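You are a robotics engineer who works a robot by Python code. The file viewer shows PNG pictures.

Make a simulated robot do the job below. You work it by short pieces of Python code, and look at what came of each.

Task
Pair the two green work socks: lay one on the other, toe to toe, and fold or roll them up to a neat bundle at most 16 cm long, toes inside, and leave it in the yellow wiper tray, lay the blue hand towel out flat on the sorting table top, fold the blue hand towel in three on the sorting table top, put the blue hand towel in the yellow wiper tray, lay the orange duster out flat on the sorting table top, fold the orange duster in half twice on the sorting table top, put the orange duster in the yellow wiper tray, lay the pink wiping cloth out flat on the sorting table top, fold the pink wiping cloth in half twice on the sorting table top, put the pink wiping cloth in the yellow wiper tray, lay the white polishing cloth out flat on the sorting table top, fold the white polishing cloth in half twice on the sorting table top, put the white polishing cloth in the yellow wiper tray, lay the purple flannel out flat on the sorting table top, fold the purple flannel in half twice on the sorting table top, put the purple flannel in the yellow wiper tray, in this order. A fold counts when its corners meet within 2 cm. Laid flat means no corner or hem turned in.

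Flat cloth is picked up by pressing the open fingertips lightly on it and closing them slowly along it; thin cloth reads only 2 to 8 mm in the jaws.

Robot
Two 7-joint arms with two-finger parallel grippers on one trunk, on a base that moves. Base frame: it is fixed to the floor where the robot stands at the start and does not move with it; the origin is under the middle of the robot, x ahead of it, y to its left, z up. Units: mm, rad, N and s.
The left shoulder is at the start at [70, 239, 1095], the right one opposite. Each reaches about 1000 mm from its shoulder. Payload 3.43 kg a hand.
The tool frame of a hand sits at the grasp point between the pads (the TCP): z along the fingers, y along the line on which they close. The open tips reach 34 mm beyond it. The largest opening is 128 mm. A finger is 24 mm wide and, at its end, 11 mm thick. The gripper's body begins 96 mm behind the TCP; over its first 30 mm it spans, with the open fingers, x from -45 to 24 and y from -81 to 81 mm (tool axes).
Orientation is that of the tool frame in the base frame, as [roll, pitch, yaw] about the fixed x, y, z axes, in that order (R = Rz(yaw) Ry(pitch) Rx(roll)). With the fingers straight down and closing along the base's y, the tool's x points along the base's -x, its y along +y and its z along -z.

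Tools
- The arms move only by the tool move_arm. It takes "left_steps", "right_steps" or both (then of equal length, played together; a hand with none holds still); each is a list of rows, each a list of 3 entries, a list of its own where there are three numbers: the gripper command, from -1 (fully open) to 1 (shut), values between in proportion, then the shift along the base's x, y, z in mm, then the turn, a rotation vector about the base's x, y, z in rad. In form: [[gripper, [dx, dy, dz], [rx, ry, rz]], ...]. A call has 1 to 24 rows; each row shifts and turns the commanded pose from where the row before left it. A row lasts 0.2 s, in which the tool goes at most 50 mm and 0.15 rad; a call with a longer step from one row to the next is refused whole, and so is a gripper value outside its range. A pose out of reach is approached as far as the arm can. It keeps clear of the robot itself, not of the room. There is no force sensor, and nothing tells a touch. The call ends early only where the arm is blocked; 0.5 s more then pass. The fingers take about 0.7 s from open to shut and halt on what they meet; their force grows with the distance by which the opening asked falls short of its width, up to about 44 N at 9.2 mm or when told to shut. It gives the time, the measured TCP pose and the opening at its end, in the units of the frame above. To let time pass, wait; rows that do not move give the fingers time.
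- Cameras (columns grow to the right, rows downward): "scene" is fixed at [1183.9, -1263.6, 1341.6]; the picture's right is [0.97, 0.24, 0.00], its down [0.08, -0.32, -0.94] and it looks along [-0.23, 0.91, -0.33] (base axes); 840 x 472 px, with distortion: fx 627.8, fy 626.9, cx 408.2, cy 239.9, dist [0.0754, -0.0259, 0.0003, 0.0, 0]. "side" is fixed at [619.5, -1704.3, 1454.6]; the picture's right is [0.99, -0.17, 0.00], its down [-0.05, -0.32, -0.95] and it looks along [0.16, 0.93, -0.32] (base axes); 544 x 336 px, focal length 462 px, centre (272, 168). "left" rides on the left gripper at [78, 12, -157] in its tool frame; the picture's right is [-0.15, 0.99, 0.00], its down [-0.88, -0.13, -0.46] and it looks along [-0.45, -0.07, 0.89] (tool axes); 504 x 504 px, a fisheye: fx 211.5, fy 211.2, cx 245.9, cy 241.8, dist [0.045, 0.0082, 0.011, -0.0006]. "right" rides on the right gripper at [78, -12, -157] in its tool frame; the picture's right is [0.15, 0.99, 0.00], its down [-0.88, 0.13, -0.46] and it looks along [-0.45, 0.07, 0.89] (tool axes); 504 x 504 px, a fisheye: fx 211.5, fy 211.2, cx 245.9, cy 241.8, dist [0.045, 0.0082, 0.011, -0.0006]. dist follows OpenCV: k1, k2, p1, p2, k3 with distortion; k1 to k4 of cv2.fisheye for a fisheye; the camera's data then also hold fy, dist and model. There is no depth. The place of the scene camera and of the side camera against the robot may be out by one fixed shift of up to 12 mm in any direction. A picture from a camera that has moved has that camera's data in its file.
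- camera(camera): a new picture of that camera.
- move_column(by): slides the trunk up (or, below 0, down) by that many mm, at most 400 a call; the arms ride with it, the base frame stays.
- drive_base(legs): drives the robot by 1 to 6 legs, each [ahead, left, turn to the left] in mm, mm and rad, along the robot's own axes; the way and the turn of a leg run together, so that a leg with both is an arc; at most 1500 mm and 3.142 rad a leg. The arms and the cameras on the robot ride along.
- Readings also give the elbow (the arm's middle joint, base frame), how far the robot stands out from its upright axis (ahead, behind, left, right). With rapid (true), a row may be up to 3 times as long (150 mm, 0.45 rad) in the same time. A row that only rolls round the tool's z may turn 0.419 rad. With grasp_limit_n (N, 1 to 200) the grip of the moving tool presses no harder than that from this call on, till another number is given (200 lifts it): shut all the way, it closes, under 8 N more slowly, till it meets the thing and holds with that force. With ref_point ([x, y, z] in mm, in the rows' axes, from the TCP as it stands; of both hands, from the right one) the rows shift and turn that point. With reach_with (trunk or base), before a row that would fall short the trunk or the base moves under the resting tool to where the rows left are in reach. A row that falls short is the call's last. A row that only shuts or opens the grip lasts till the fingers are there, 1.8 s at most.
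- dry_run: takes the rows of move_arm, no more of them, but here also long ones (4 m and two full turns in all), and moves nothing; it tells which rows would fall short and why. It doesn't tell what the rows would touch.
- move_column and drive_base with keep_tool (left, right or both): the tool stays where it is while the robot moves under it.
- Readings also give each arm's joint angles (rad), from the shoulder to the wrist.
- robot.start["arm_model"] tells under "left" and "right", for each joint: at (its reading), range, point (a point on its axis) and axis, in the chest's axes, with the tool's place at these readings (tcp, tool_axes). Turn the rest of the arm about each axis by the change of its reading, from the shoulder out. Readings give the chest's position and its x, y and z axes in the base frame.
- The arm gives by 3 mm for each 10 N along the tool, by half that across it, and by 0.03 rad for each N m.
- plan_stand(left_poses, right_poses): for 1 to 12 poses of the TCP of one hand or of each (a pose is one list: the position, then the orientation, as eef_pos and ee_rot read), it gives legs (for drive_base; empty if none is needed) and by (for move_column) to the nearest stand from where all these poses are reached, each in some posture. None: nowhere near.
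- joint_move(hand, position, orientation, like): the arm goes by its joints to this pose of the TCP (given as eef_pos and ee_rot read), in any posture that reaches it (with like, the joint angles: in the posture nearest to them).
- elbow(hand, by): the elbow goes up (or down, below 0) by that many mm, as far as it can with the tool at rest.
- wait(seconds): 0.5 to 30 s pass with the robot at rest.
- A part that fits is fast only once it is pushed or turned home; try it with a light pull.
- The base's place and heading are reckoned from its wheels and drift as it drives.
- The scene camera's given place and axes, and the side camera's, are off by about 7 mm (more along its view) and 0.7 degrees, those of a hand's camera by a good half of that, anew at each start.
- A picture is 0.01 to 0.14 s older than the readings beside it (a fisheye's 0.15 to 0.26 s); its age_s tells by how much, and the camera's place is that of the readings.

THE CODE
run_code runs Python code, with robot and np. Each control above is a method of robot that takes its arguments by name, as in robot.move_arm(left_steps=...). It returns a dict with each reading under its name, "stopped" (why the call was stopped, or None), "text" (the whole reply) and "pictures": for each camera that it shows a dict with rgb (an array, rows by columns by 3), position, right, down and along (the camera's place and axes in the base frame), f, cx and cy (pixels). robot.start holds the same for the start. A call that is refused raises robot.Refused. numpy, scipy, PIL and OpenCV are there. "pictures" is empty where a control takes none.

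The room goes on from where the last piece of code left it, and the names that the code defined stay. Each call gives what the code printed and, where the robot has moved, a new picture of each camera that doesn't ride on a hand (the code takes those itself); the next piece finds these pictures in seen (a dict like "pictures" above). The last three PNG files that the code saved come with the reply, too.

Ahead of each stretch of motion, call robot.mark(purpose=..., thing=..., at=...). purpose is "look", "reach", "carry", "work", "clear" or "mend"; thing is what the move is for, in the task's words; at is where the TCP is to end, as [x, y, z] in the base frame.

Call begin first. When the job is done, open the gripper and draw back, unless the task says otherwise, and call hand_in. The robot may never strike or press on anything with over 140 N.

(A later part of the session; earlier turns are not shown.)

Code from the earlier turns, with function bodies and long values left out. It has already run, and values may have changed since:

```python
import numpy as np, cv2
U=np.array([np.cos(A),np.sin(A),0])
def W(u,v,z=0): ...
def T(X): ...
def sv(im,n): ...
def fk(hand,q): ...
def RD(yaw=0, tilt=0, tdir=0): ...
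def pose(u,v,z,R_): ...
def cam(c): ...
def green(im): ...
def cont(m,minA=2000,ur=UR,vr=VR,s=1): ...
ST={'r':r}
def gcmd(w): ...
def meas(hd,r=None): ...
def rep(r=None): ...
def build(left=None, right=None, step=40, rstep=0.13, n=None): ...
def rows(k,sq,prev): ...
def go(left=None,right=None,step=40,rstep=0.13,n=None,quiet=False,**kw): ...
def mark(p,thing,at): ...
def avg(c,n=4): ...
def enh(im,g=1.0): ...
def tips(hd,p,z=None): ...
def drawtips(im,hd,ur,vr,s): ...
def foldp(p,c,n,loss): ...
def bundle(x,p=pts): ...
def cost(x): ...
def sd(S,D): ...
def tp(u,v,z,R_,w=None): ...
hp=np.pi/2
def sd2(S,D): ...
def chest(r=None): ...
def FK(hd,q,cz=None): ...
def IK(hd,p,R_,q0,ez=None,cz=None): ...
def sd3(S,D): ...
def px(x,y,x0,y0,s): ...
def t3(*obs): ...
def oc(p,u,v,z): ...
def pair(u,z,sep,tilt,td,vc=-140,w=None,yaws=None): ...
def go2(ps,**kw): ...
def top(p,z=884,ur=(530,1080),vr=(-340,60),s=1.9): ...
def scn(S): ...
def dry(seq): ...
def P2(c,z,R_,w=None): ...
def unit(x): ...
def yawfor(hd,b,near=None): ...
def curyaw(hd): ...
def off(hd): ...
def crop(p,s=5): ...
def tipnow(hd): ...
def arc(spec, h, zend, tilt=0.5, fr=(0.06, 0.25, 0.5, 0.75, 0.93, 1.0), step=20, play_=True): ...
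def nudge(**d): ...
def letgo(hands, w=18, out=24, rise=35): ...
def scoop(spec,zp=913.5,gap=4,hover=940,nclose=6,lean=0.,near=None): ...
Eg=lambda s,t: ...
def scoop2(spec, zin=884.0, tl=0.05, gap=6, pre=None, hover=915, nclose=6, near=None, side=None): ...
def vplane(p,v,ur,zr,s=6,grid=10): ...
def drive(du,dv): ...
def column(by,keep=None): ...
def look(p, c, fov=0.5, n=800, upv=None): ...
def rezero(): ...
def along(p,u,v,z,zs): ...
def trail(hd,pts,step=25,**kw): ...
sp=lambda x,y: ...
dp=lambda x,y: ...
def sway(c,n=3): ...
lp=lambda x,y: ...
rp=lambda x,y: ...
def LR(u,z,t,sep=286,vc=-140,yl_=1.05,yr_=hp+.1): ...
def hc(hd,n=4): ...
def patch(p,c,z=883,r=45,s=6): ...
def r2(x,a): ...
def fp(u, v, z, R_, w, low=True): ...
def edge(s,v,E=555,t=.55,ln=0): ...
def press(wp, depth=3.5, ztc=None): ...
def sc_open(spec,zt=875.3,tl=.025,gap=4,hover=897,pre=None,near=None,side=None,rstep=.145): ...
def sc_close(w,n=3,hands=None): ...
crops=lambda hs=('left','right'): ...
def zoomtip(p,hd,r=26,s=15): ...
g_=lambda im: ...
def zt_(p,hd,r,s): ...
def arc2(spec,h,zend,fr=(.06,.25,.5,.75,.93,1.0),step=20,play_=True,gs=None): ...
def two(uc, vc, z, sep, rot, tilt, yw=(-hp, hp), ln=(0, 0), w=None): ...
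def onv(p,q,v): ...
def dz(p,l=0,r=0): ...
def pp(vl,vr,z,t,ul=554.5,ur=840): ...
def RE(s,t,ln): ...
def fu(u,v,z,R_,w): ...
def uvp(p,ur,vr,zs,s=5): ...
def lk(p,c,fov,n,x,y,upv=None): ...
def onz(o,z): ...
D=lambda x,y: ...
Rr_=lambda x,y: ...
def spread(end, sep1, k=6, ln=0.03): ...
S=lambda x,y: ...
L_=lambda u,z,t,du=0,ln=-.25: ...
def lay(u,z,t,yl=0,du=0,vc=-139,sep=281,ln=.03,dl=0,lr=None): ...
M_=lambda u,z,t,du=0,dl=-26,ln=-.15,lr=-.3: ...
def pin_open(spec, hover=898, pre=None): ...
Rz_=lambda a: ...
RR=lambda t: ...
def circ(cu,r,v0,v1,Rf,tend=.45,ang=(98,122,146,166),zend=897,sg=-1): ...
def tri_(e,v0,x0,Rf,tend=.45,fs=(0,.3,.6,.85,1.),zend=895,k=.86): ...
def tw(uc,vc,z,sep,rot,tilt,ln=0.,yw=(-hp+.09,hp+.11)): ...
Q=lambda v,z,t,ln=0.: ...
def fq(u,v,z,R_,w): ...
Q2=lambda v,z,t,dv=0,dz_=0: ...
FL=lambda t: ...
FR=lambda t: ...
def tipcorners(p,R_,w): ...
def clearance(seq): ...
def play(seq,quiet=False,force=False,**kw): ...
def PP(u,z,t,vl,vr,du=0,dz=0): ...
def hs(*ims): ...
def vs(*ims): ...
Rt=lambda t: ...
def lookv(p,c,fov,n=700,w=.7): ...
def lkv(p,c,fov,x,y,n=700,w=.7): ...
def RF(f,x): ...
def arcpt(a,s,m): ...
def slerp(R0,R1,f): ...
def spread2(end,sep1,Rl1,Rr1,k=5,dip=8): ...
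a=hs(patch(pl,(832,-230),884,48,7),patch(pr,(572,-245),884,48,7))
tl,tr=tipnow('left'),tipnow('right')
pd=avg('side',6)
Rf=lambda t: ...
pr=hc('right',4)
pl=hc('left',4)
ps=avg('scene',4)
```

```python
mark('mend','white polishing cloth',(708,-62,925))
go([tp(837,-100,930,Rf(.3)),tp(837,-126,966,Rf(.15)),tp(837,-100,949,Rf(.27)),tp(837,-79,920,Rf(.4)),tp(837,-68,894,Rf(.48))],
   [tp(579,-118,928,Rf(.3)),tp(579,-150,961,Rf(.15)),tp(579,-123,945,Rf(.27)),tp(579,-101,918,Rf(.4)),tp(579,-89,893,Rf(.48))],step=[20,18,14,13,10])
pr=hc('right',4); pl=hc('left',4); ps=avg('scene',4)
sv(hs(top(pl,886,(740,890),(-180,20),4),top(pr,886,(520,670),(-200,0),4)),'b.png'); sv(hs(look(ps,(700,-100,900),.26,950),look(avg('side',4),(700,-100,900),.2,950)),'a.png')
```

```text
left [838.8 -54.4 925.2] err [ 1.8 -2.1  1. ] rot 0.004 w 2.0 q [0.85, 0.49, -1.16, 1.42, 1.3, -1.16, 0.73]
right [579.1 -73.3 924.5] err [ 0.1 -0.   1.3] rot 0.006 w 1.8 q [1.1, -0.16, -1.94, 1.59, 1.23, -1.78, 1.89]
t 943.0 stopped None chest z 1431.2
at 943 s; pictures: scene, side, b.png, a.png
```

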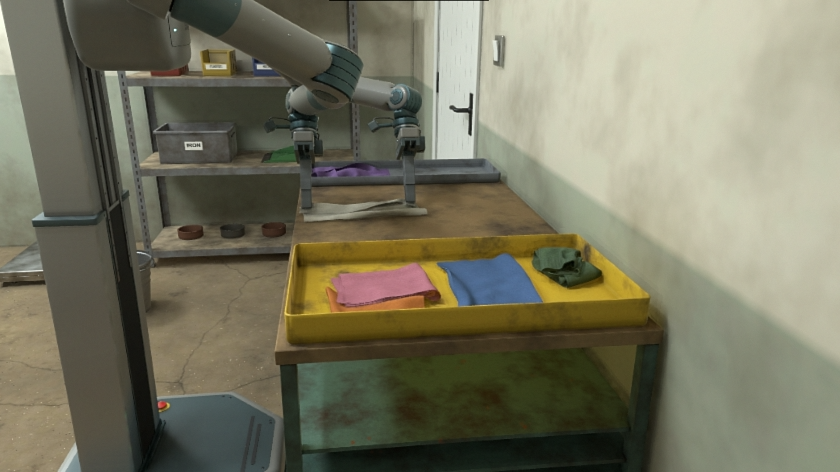

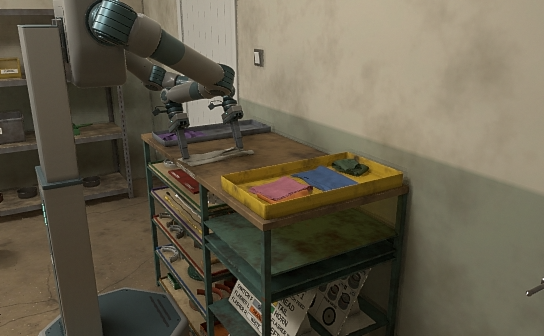

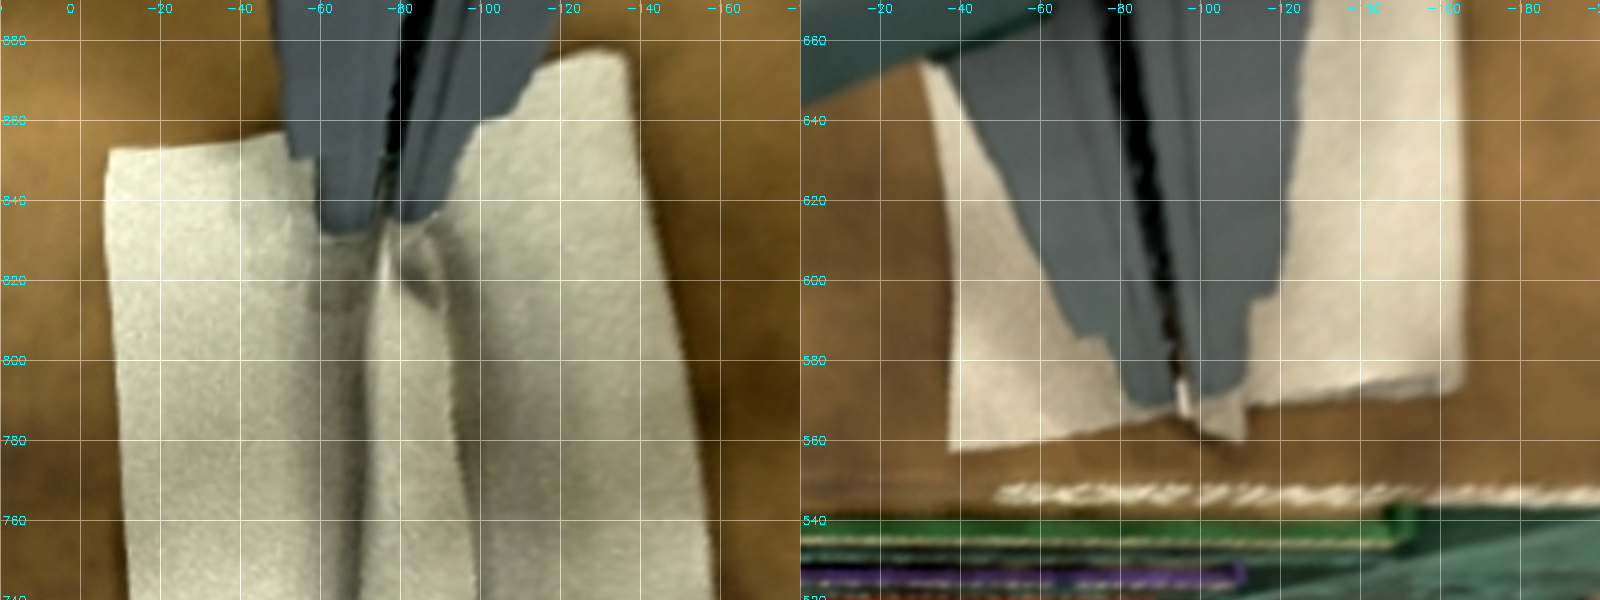

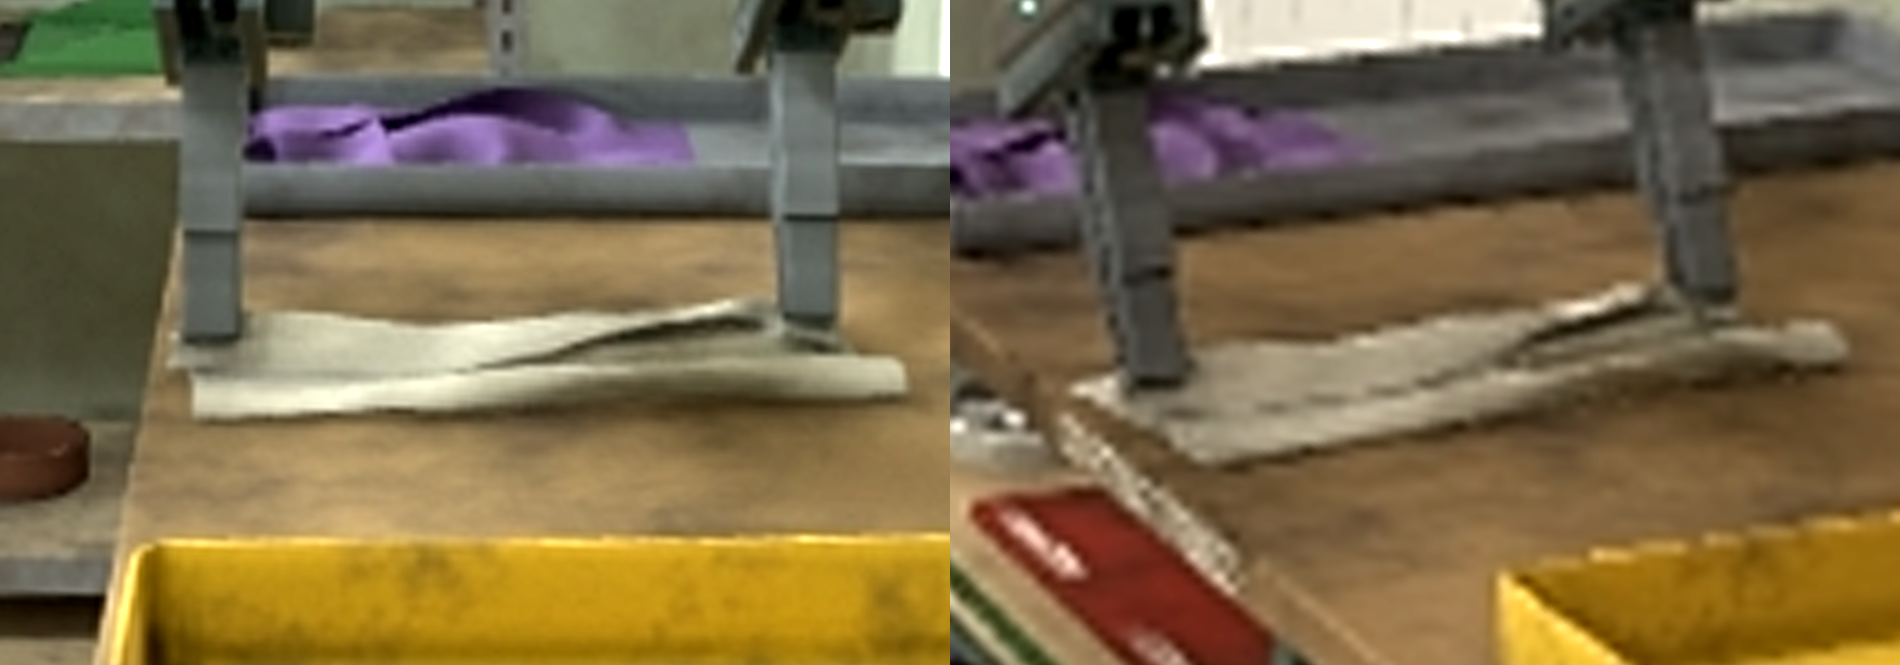

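```python
mark('clear','white polishing cloth',(708,-10,970))
go([tp(837,-72,895,Rf(.4),18),tp(837,-25,893.5,Rf(.25),18),tp(837,-15,935,Rf(.15),30)],[tp(579,-93,894,Rf(.4),18),tp(579,-48,892.5,Rf(.25),18),tp(579,-38,935,Rf(.15),30)],step=[10,11,22],n=[2,0,0])
pr=hc('right',4); pl=hc('left',4); ps=avg('scene',4)
sv(hs(top(pl,886,(700,890),(-180,20),4),top(pr,886,(520,710),(-200,0),4)),'b.png'); sv(hs(look(ps,(700,-100,900),.26,950),look(avg('side',4),(700,-100,900),.2,950)),'a.png')
```

```text
left [839.   -9.8 969.6] err [2.  0.2 1. ] rot 0.006 w 29.8 q [1.0, 0.51, -1.27, 1.53, 1.17, -1.42, 0.95]
right [580.7 -33.6 969.9] err [ 1.7 -0.7  1.3] rot 0.006 w 30.1 q [1.16, -0.06, -1.81, 1.81, 1.16, -1.62, 1.93]
t 945.4 stopped None chest z 1429.7
at 945 s; pictures: scene, side, b.png, a.png
```

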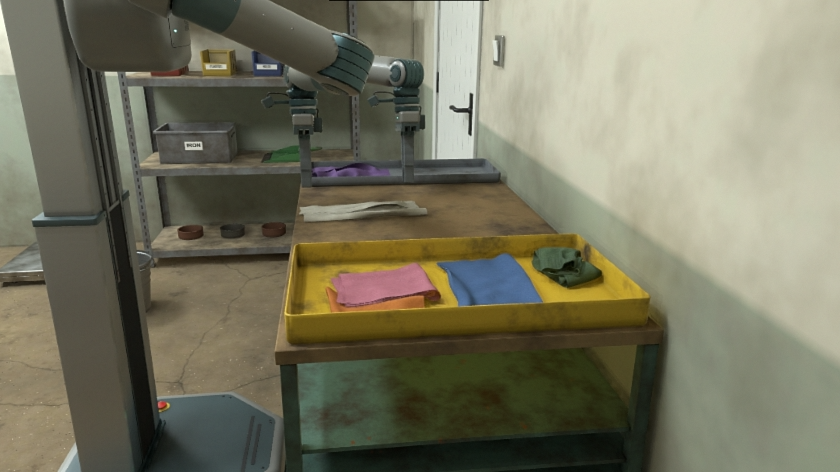

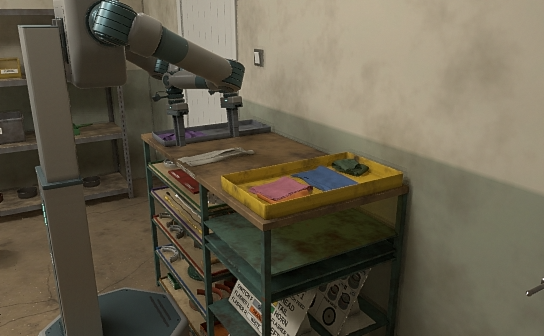

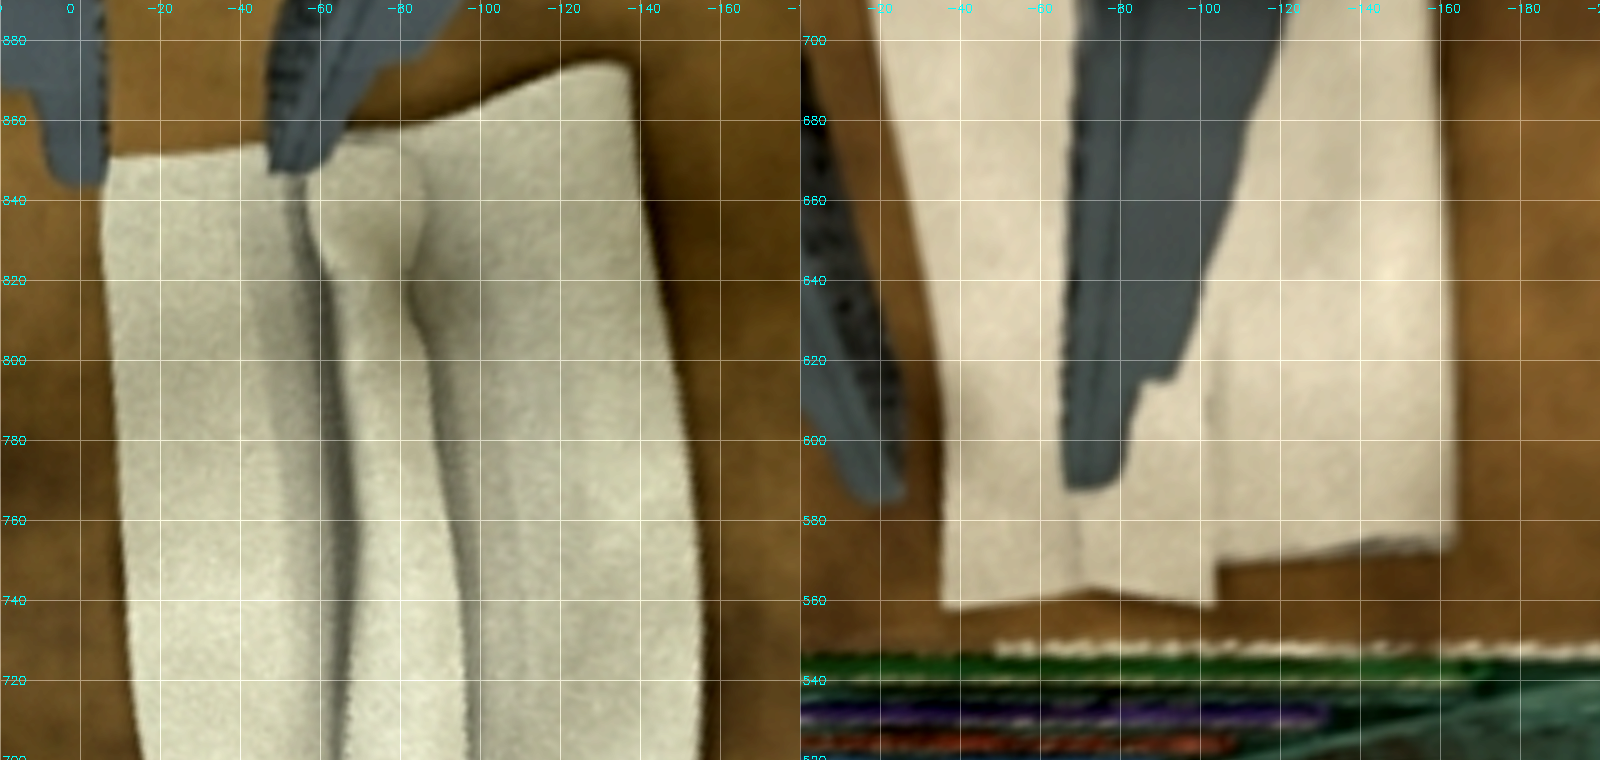

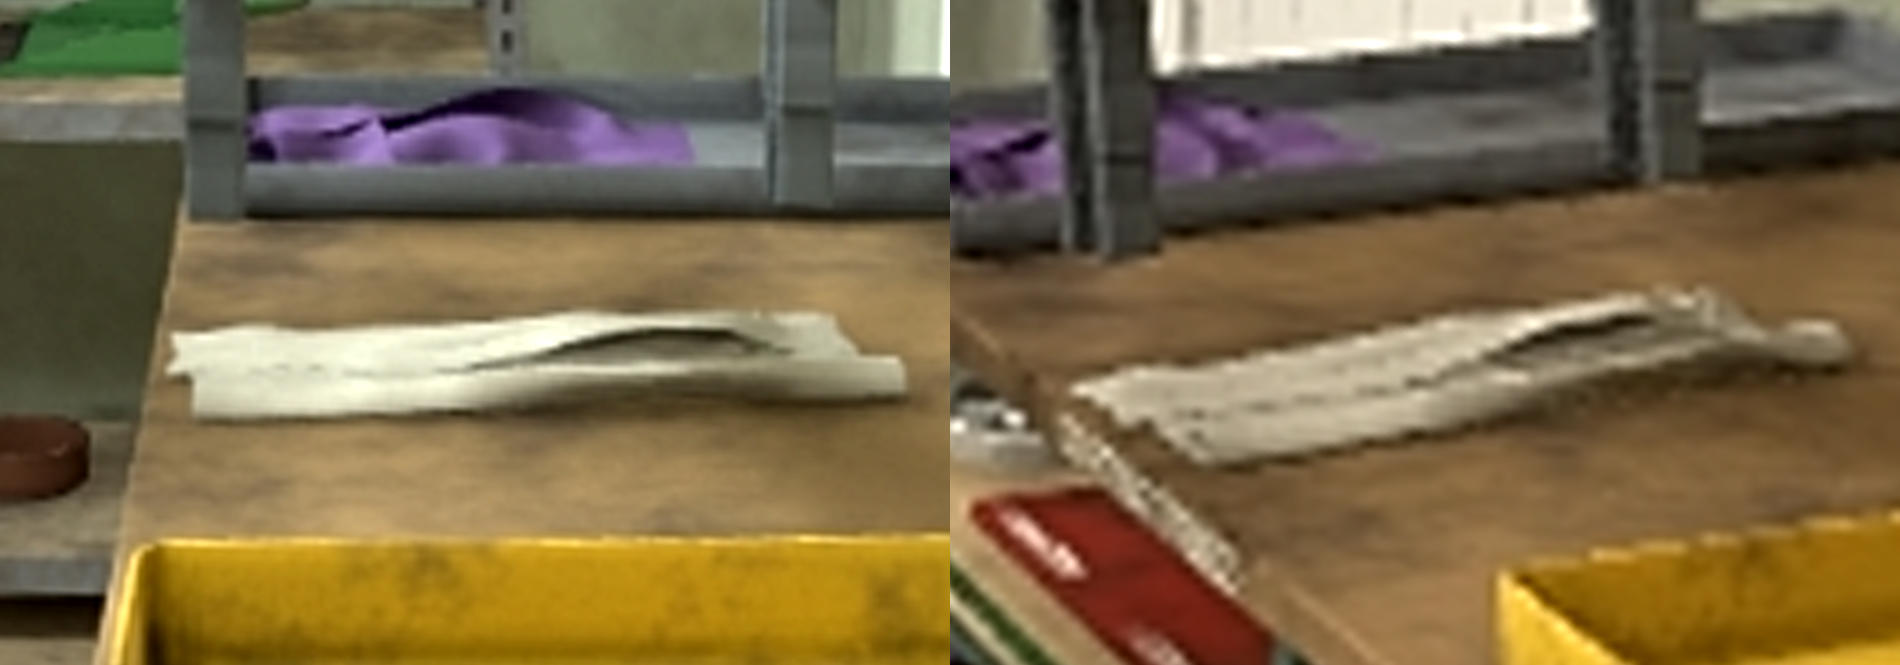

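```python
pr=hc('right',10); pl=hc('left',10); ps=avg('scene',12); pd=avg('side',12)
def hi(im,lo=35,g=1.0):
    im=im.astype(float); a,b=np.percentile(im,lo),np.percentile(im,99.8); return (np.clip((im-a)/(b-a),0,1)**g*255).astype(np.uint8)
sv(hs(hi(look(pl,(820,-75,892),.5,900,upv=U),10),hi(look(pr,(575,-90,888),.45,900),25)),'a.png')
sv(vs(hi(look(ps,(800,-80,895),.1,1100)[180:600],30),hi(look(pd,(800,-80,895),.09,1100)[180:600],30),hi(look(ps,(600,-95,890),.1,1100)[220:560],30)),'b.png')
print(T(pl['position']),T(pr['position']))
```

```text
[ 759.62728353   25.03542252 1122.801     ] [ 499.14850264  -21.94176076 1126.91049998]
at 945 s; pictures: a.png, b.png
```

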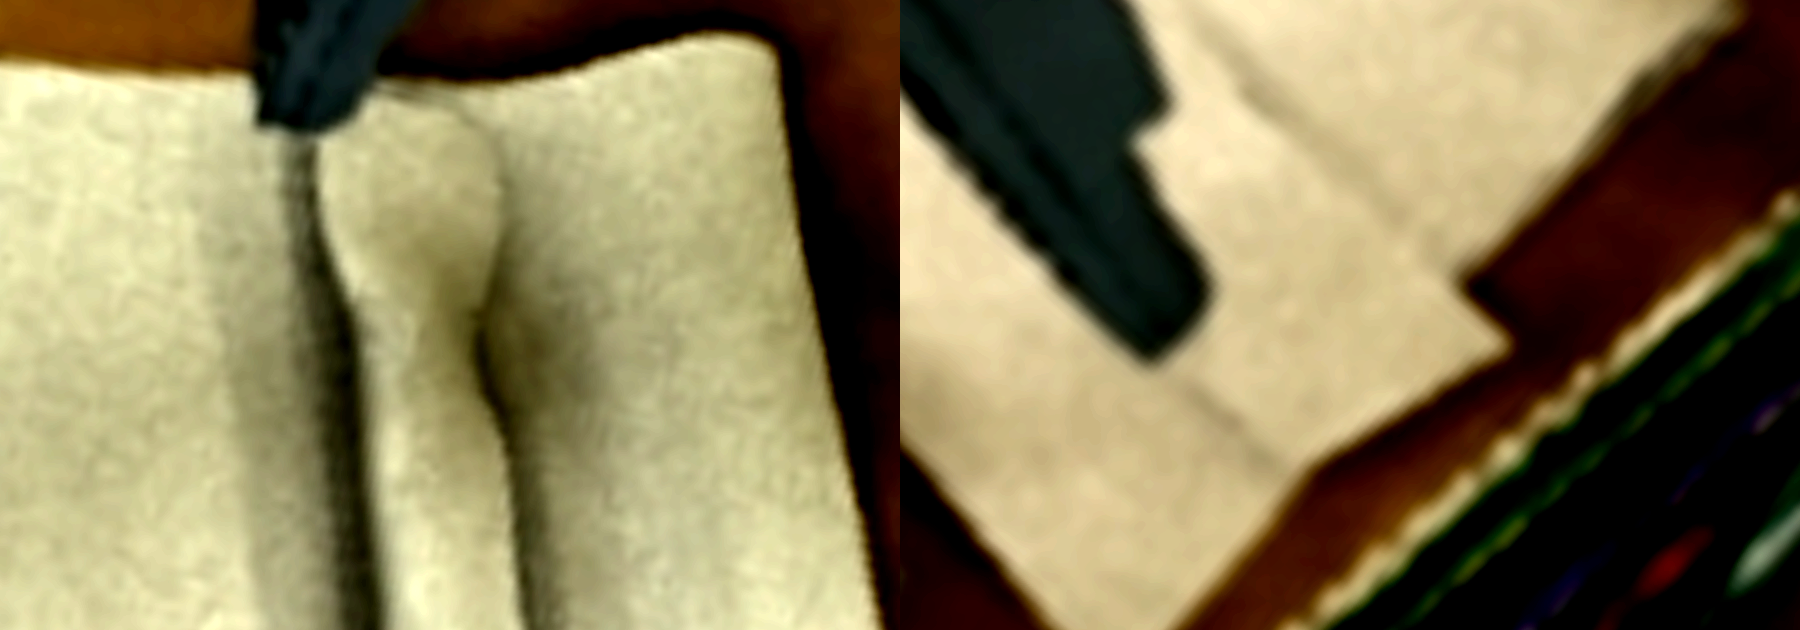

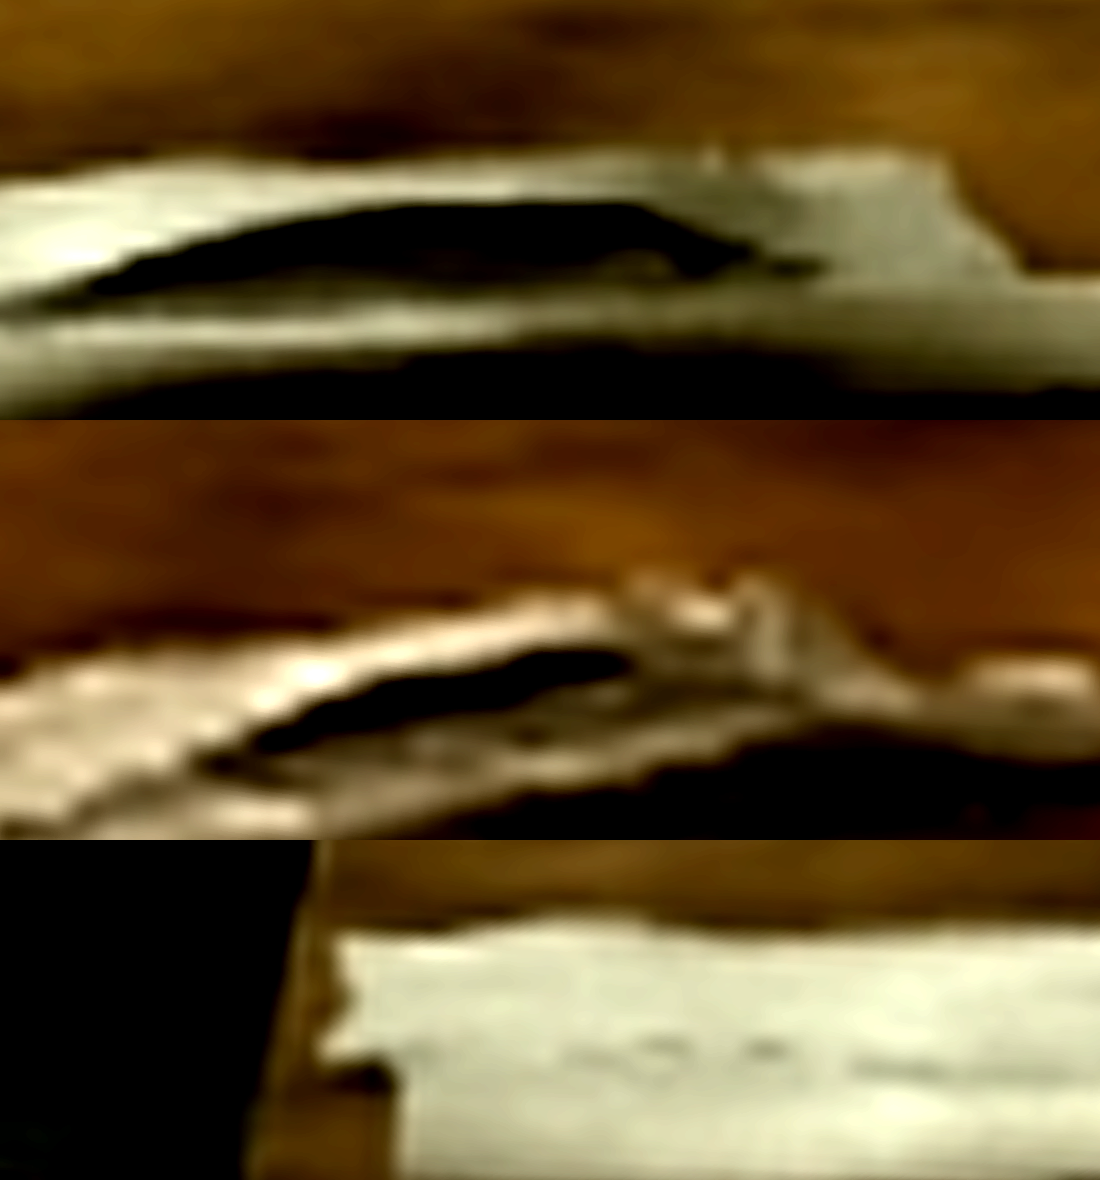

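```python
mark('mend','white polishing cloth',(810,-58,925))
go([tp(809,-72,925,RD(0),46),tp(809,-73,890.5,RD(0),46)],[tp(562,-75,925,RD(0),52),tp(557,-88,905,RD(0),52)],step=[22,10],quiet=True)
a=hc('left',3)
go([tp(809,-62,891,RD(0),22),tp(809,-55,891.5,RD(0),0)],None,n=[3,3])
pl=hc('left',4); pr=hc('right',4); ps=avg('scene',6)
sv(hs(hi(look(a,(805,-70,895),.55,650,upv=U),10),hi(look(pl,(805,-70,895),.55,650,upv=U),10),hi(look(pr,(565,-90,888),.55,650),25)),'a.png')
sv(look(ps,(700,-100,900),.26,1200)[250:650],'b.png')
```

```text
left [811.8 -56.4 925.4] err [ 2.8 -1.4 -0.1] rot 0.005 w 9.9 q [0.98, 0.38, -1.38, 1.5, 1.03, -1.48, 1.1]
right [557.7 -88.3 939.4] err [ 0.7 -0.3  0.4] rot 0.005 w 52.3 q [1.08, 0.14, -1.85, 2.01, 0.98, -1.49, 1.96]
t 949.3 stopped None chest z 1430.4
at 949 s; pictures: scene, side, a.png, b.png
```

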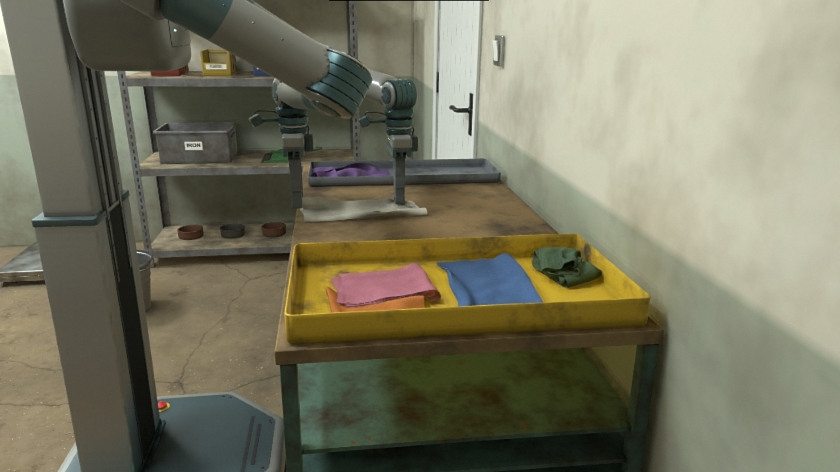

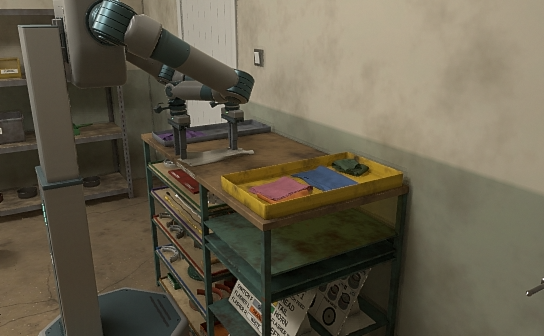

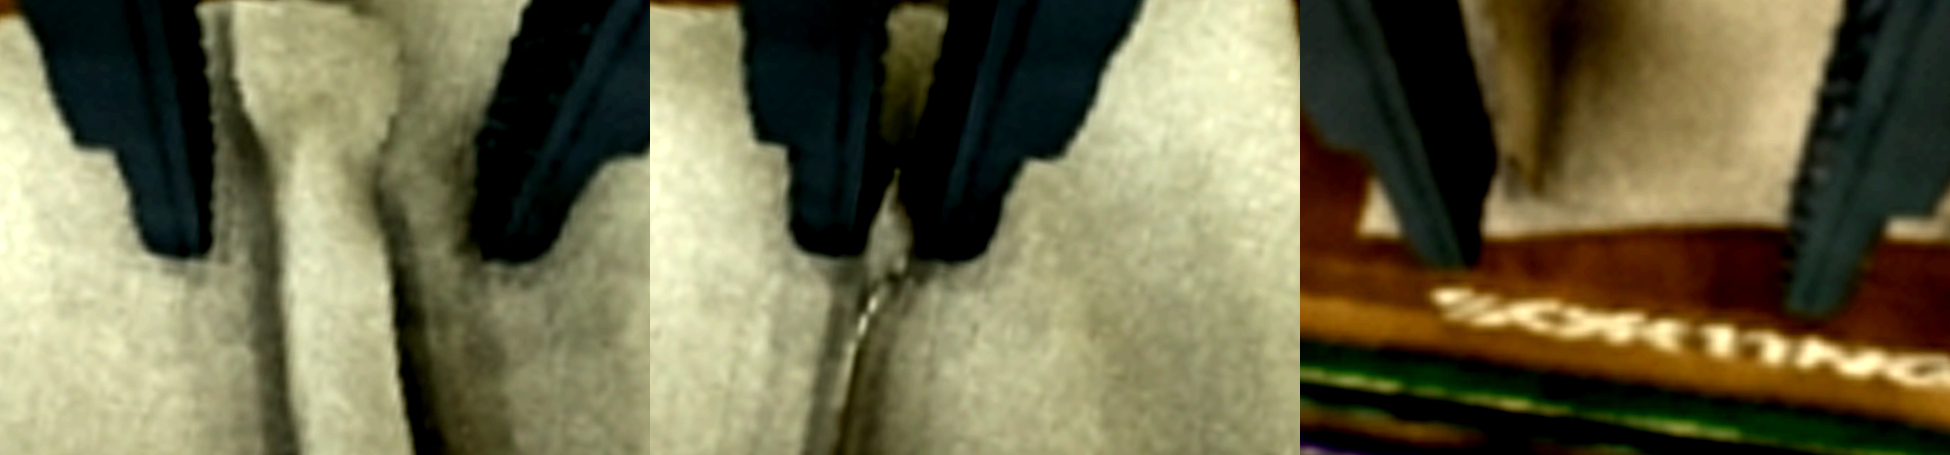

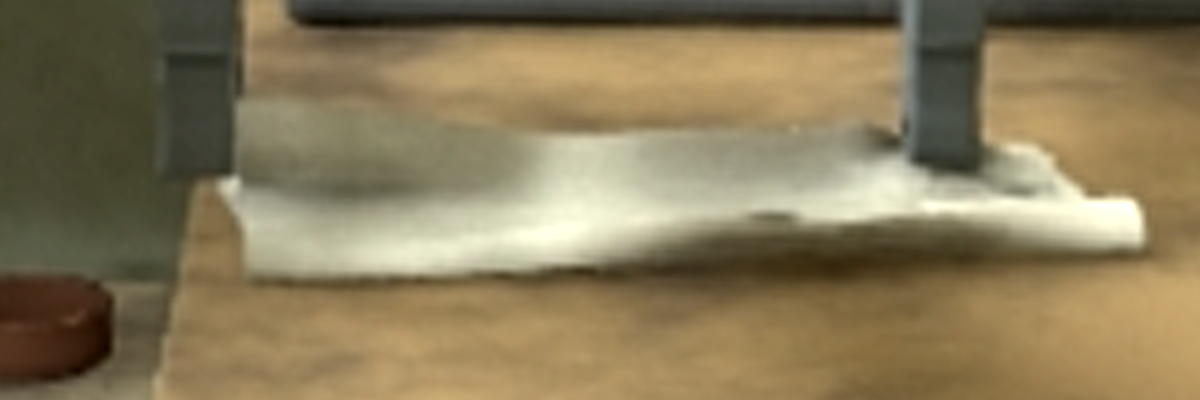

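```python
r=robot.wait(seconds=.5); ST['r']=r; print(meas('left')[2])
pl=hc('left',10); pr=hc('right',8); ps=avg('scene',10); pd=avg('side',10)
sv(hs(look(pl,(815,-60,897),.35,900,upv=U),look(pr,(575,-70,900),.5,900)),'a.png')
sv(vs(hi(look(ps,(810,-70,895),.1,1100)[150:600],30),hi(look(pd,(810,-70,895),.09,1100)[150:600],30)),'b.png')
```

```text
9.9
at 950 s; pictures: scene, side, a.png, b.png
```

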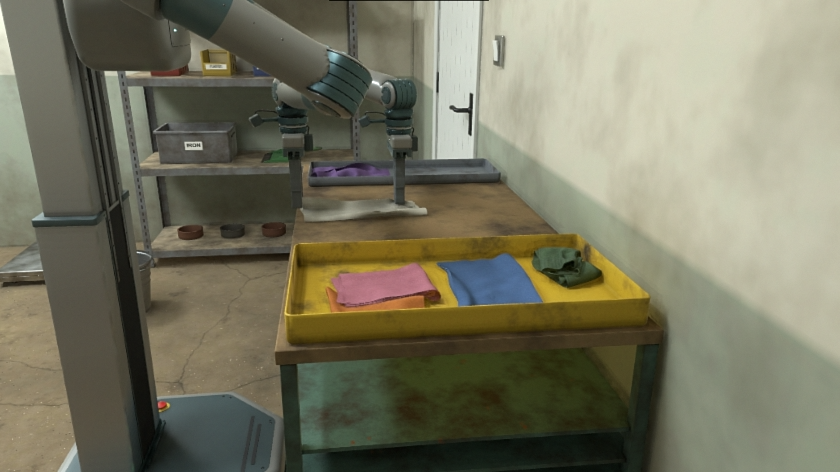

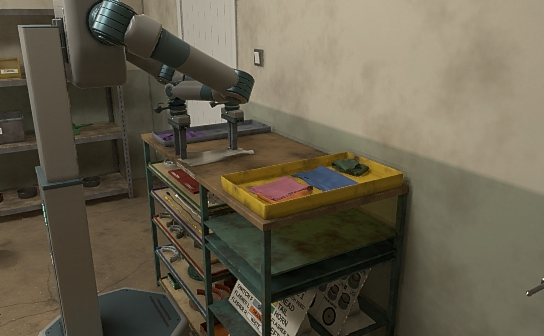

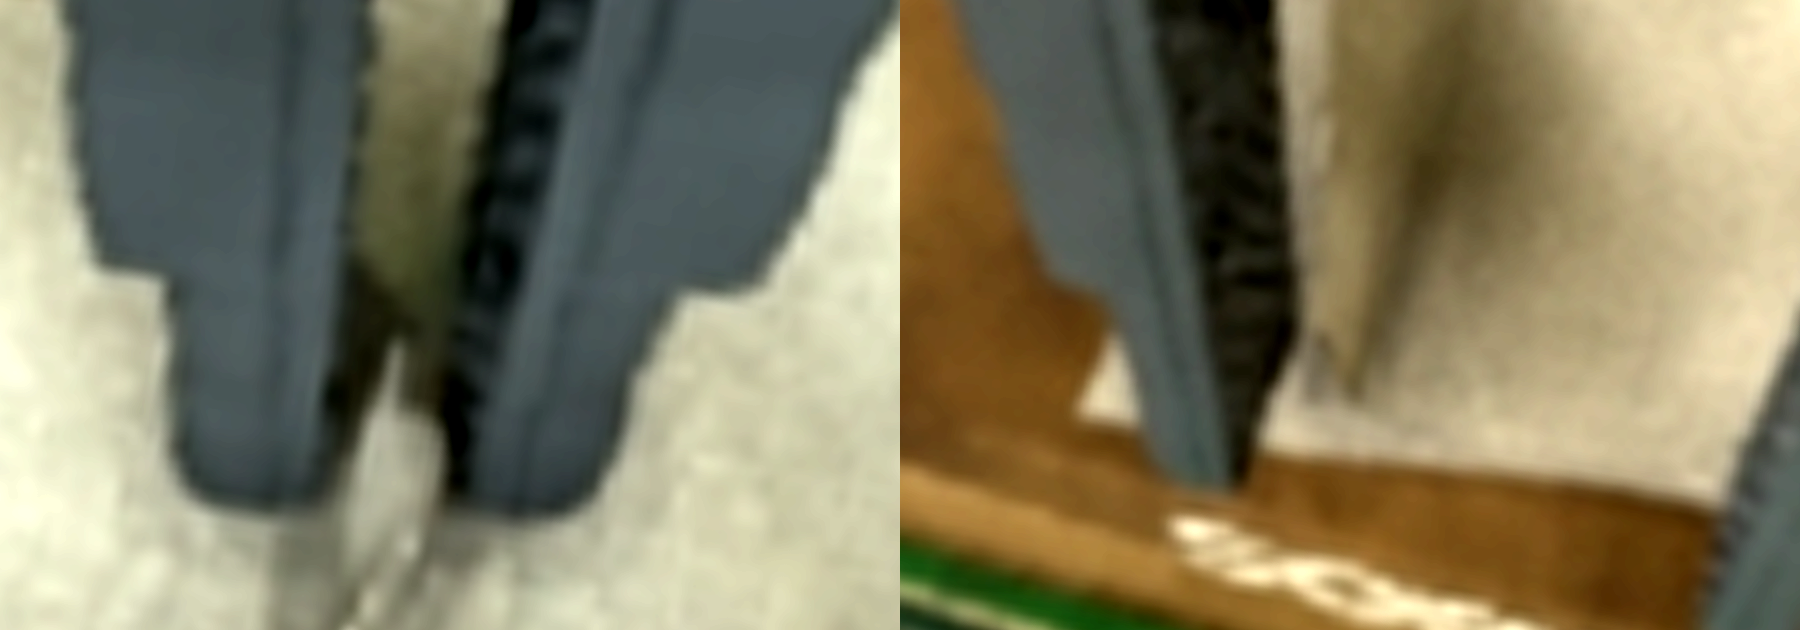

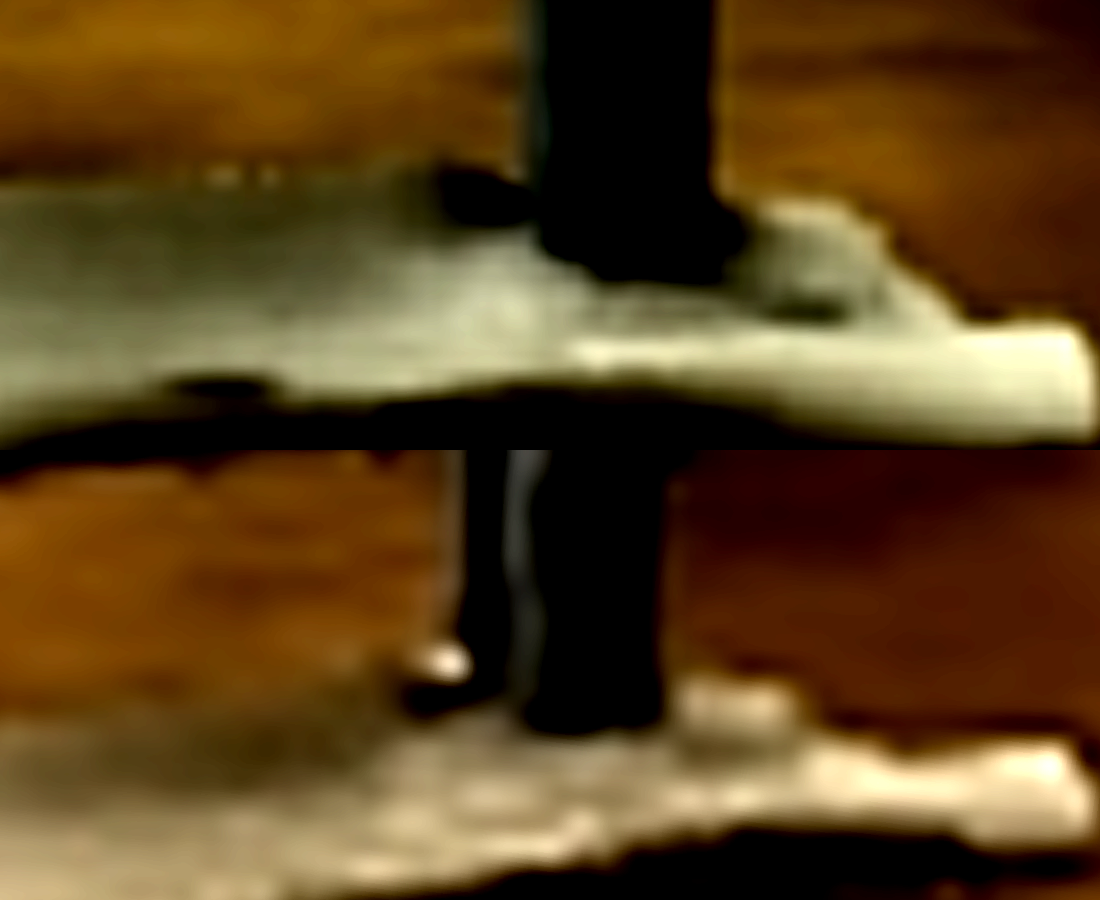

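```python
cc=(575,-70,900)
print('foot',onz(lk(pr,cc,.5,900,452,398),887),'top',[onz(lk(pr,cc,.5,900,420,325),z) for z in (905,915,925)])
sv(hs(look(ps,(580,-70,900),.07,800),look(pd,(580,-70,900),.06,800)),'a.png')
sv(hi(top(pr,887,(540,660),(-130,-20),7),20),'b.png')
```

```text
foot [570.1 -72.  887. ] top [array([570. , -67.9, 905. ]), array([565.2, -69.7, 915. ]), array([560.3, -71.5, 925. ])]
at 950 s; pictures: a.png, b.png
```

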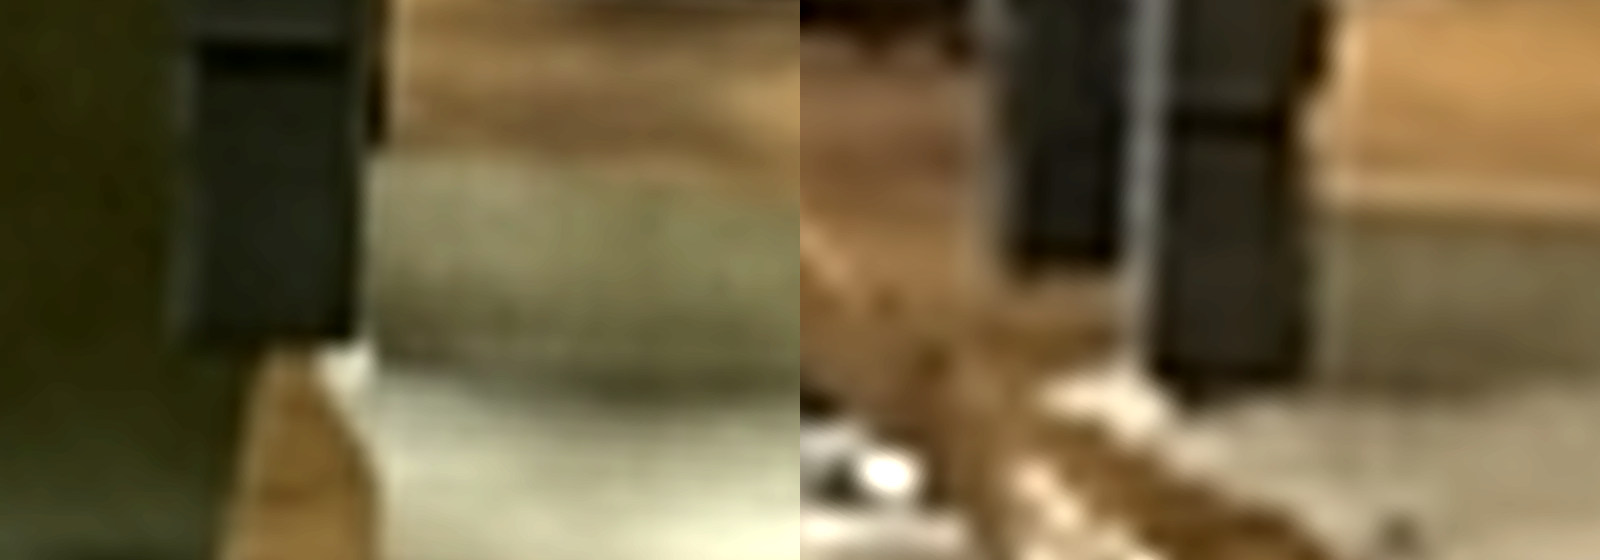

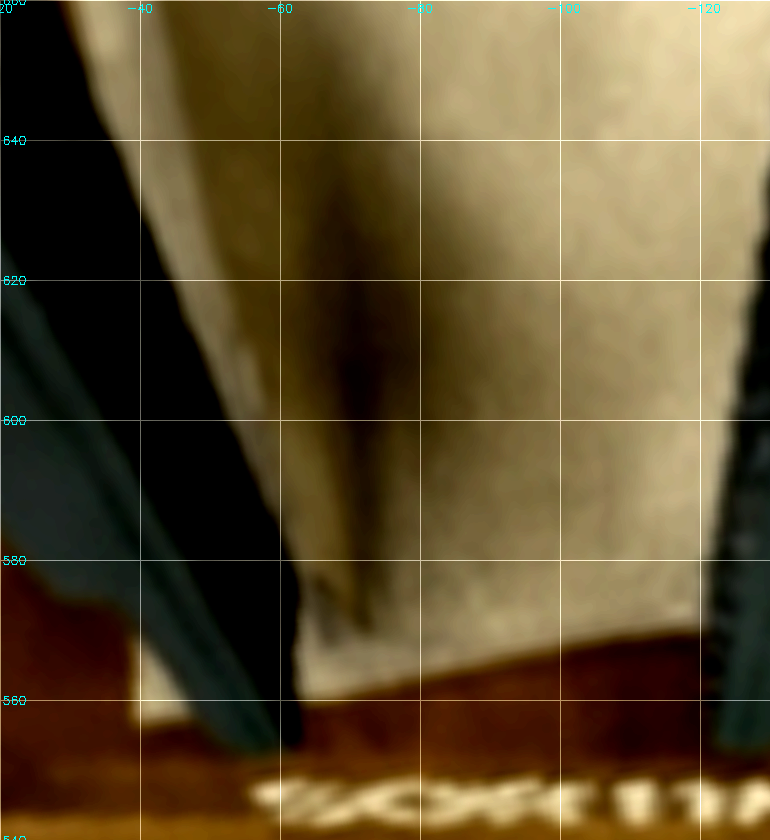

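```python
mark('mend','white polishing cloth',(579,-66,933))
go(None,[tp(556,-68,903,RD(0),36),tp(578,-67,899,RD(0),34),tp(578,-65,899,RD(0),0)],step=[14,12,10],n=[0,0,3],quiet=True); print('w',meas('right')[2])
mark('mend','white polishing cloth',(695,-112,1005))
go([tp(809,-70,925,RD(0)),tp(809,-105,975,RD(0))],[tp(578,-85,932,RD(0)),tp(576,-128,975,RD(0))],step=18)
pl=hc('left',6); pr=hc('right',4); ps=avg('scene',8); pd=avg('side',8)
sv(hs(look(ps,(700,-110,930),.26,950),look(pd,(700,-110,930),.2,950)),'a.png')
sv(hs(look(pl,(815,-105,965),.5,800,upv=U),hi(look(ps,(830,-110,960),.07,800),20)),'b.png')
```

```text
w 1.9
left [ 810.3 -107.3 1011.7] err [ 1.3 -2.3  2.7] rot 0.003 w 9.9 q [1.08, 0.3, -1.33, 1.57, 1.09, -1.65, 1.21]
right [ 577.2 -128.6 1009.5] err [ 1.2 -0.6  0.5] rot 0.009 w 1.9 q [1.2, 0.24, -1.77, 2.17, 1.12, -1.54, 1.96]
t 954.1 stopped None chest z 1429.3
at 954 s; pictures: scene, side, a.png, b.png
```

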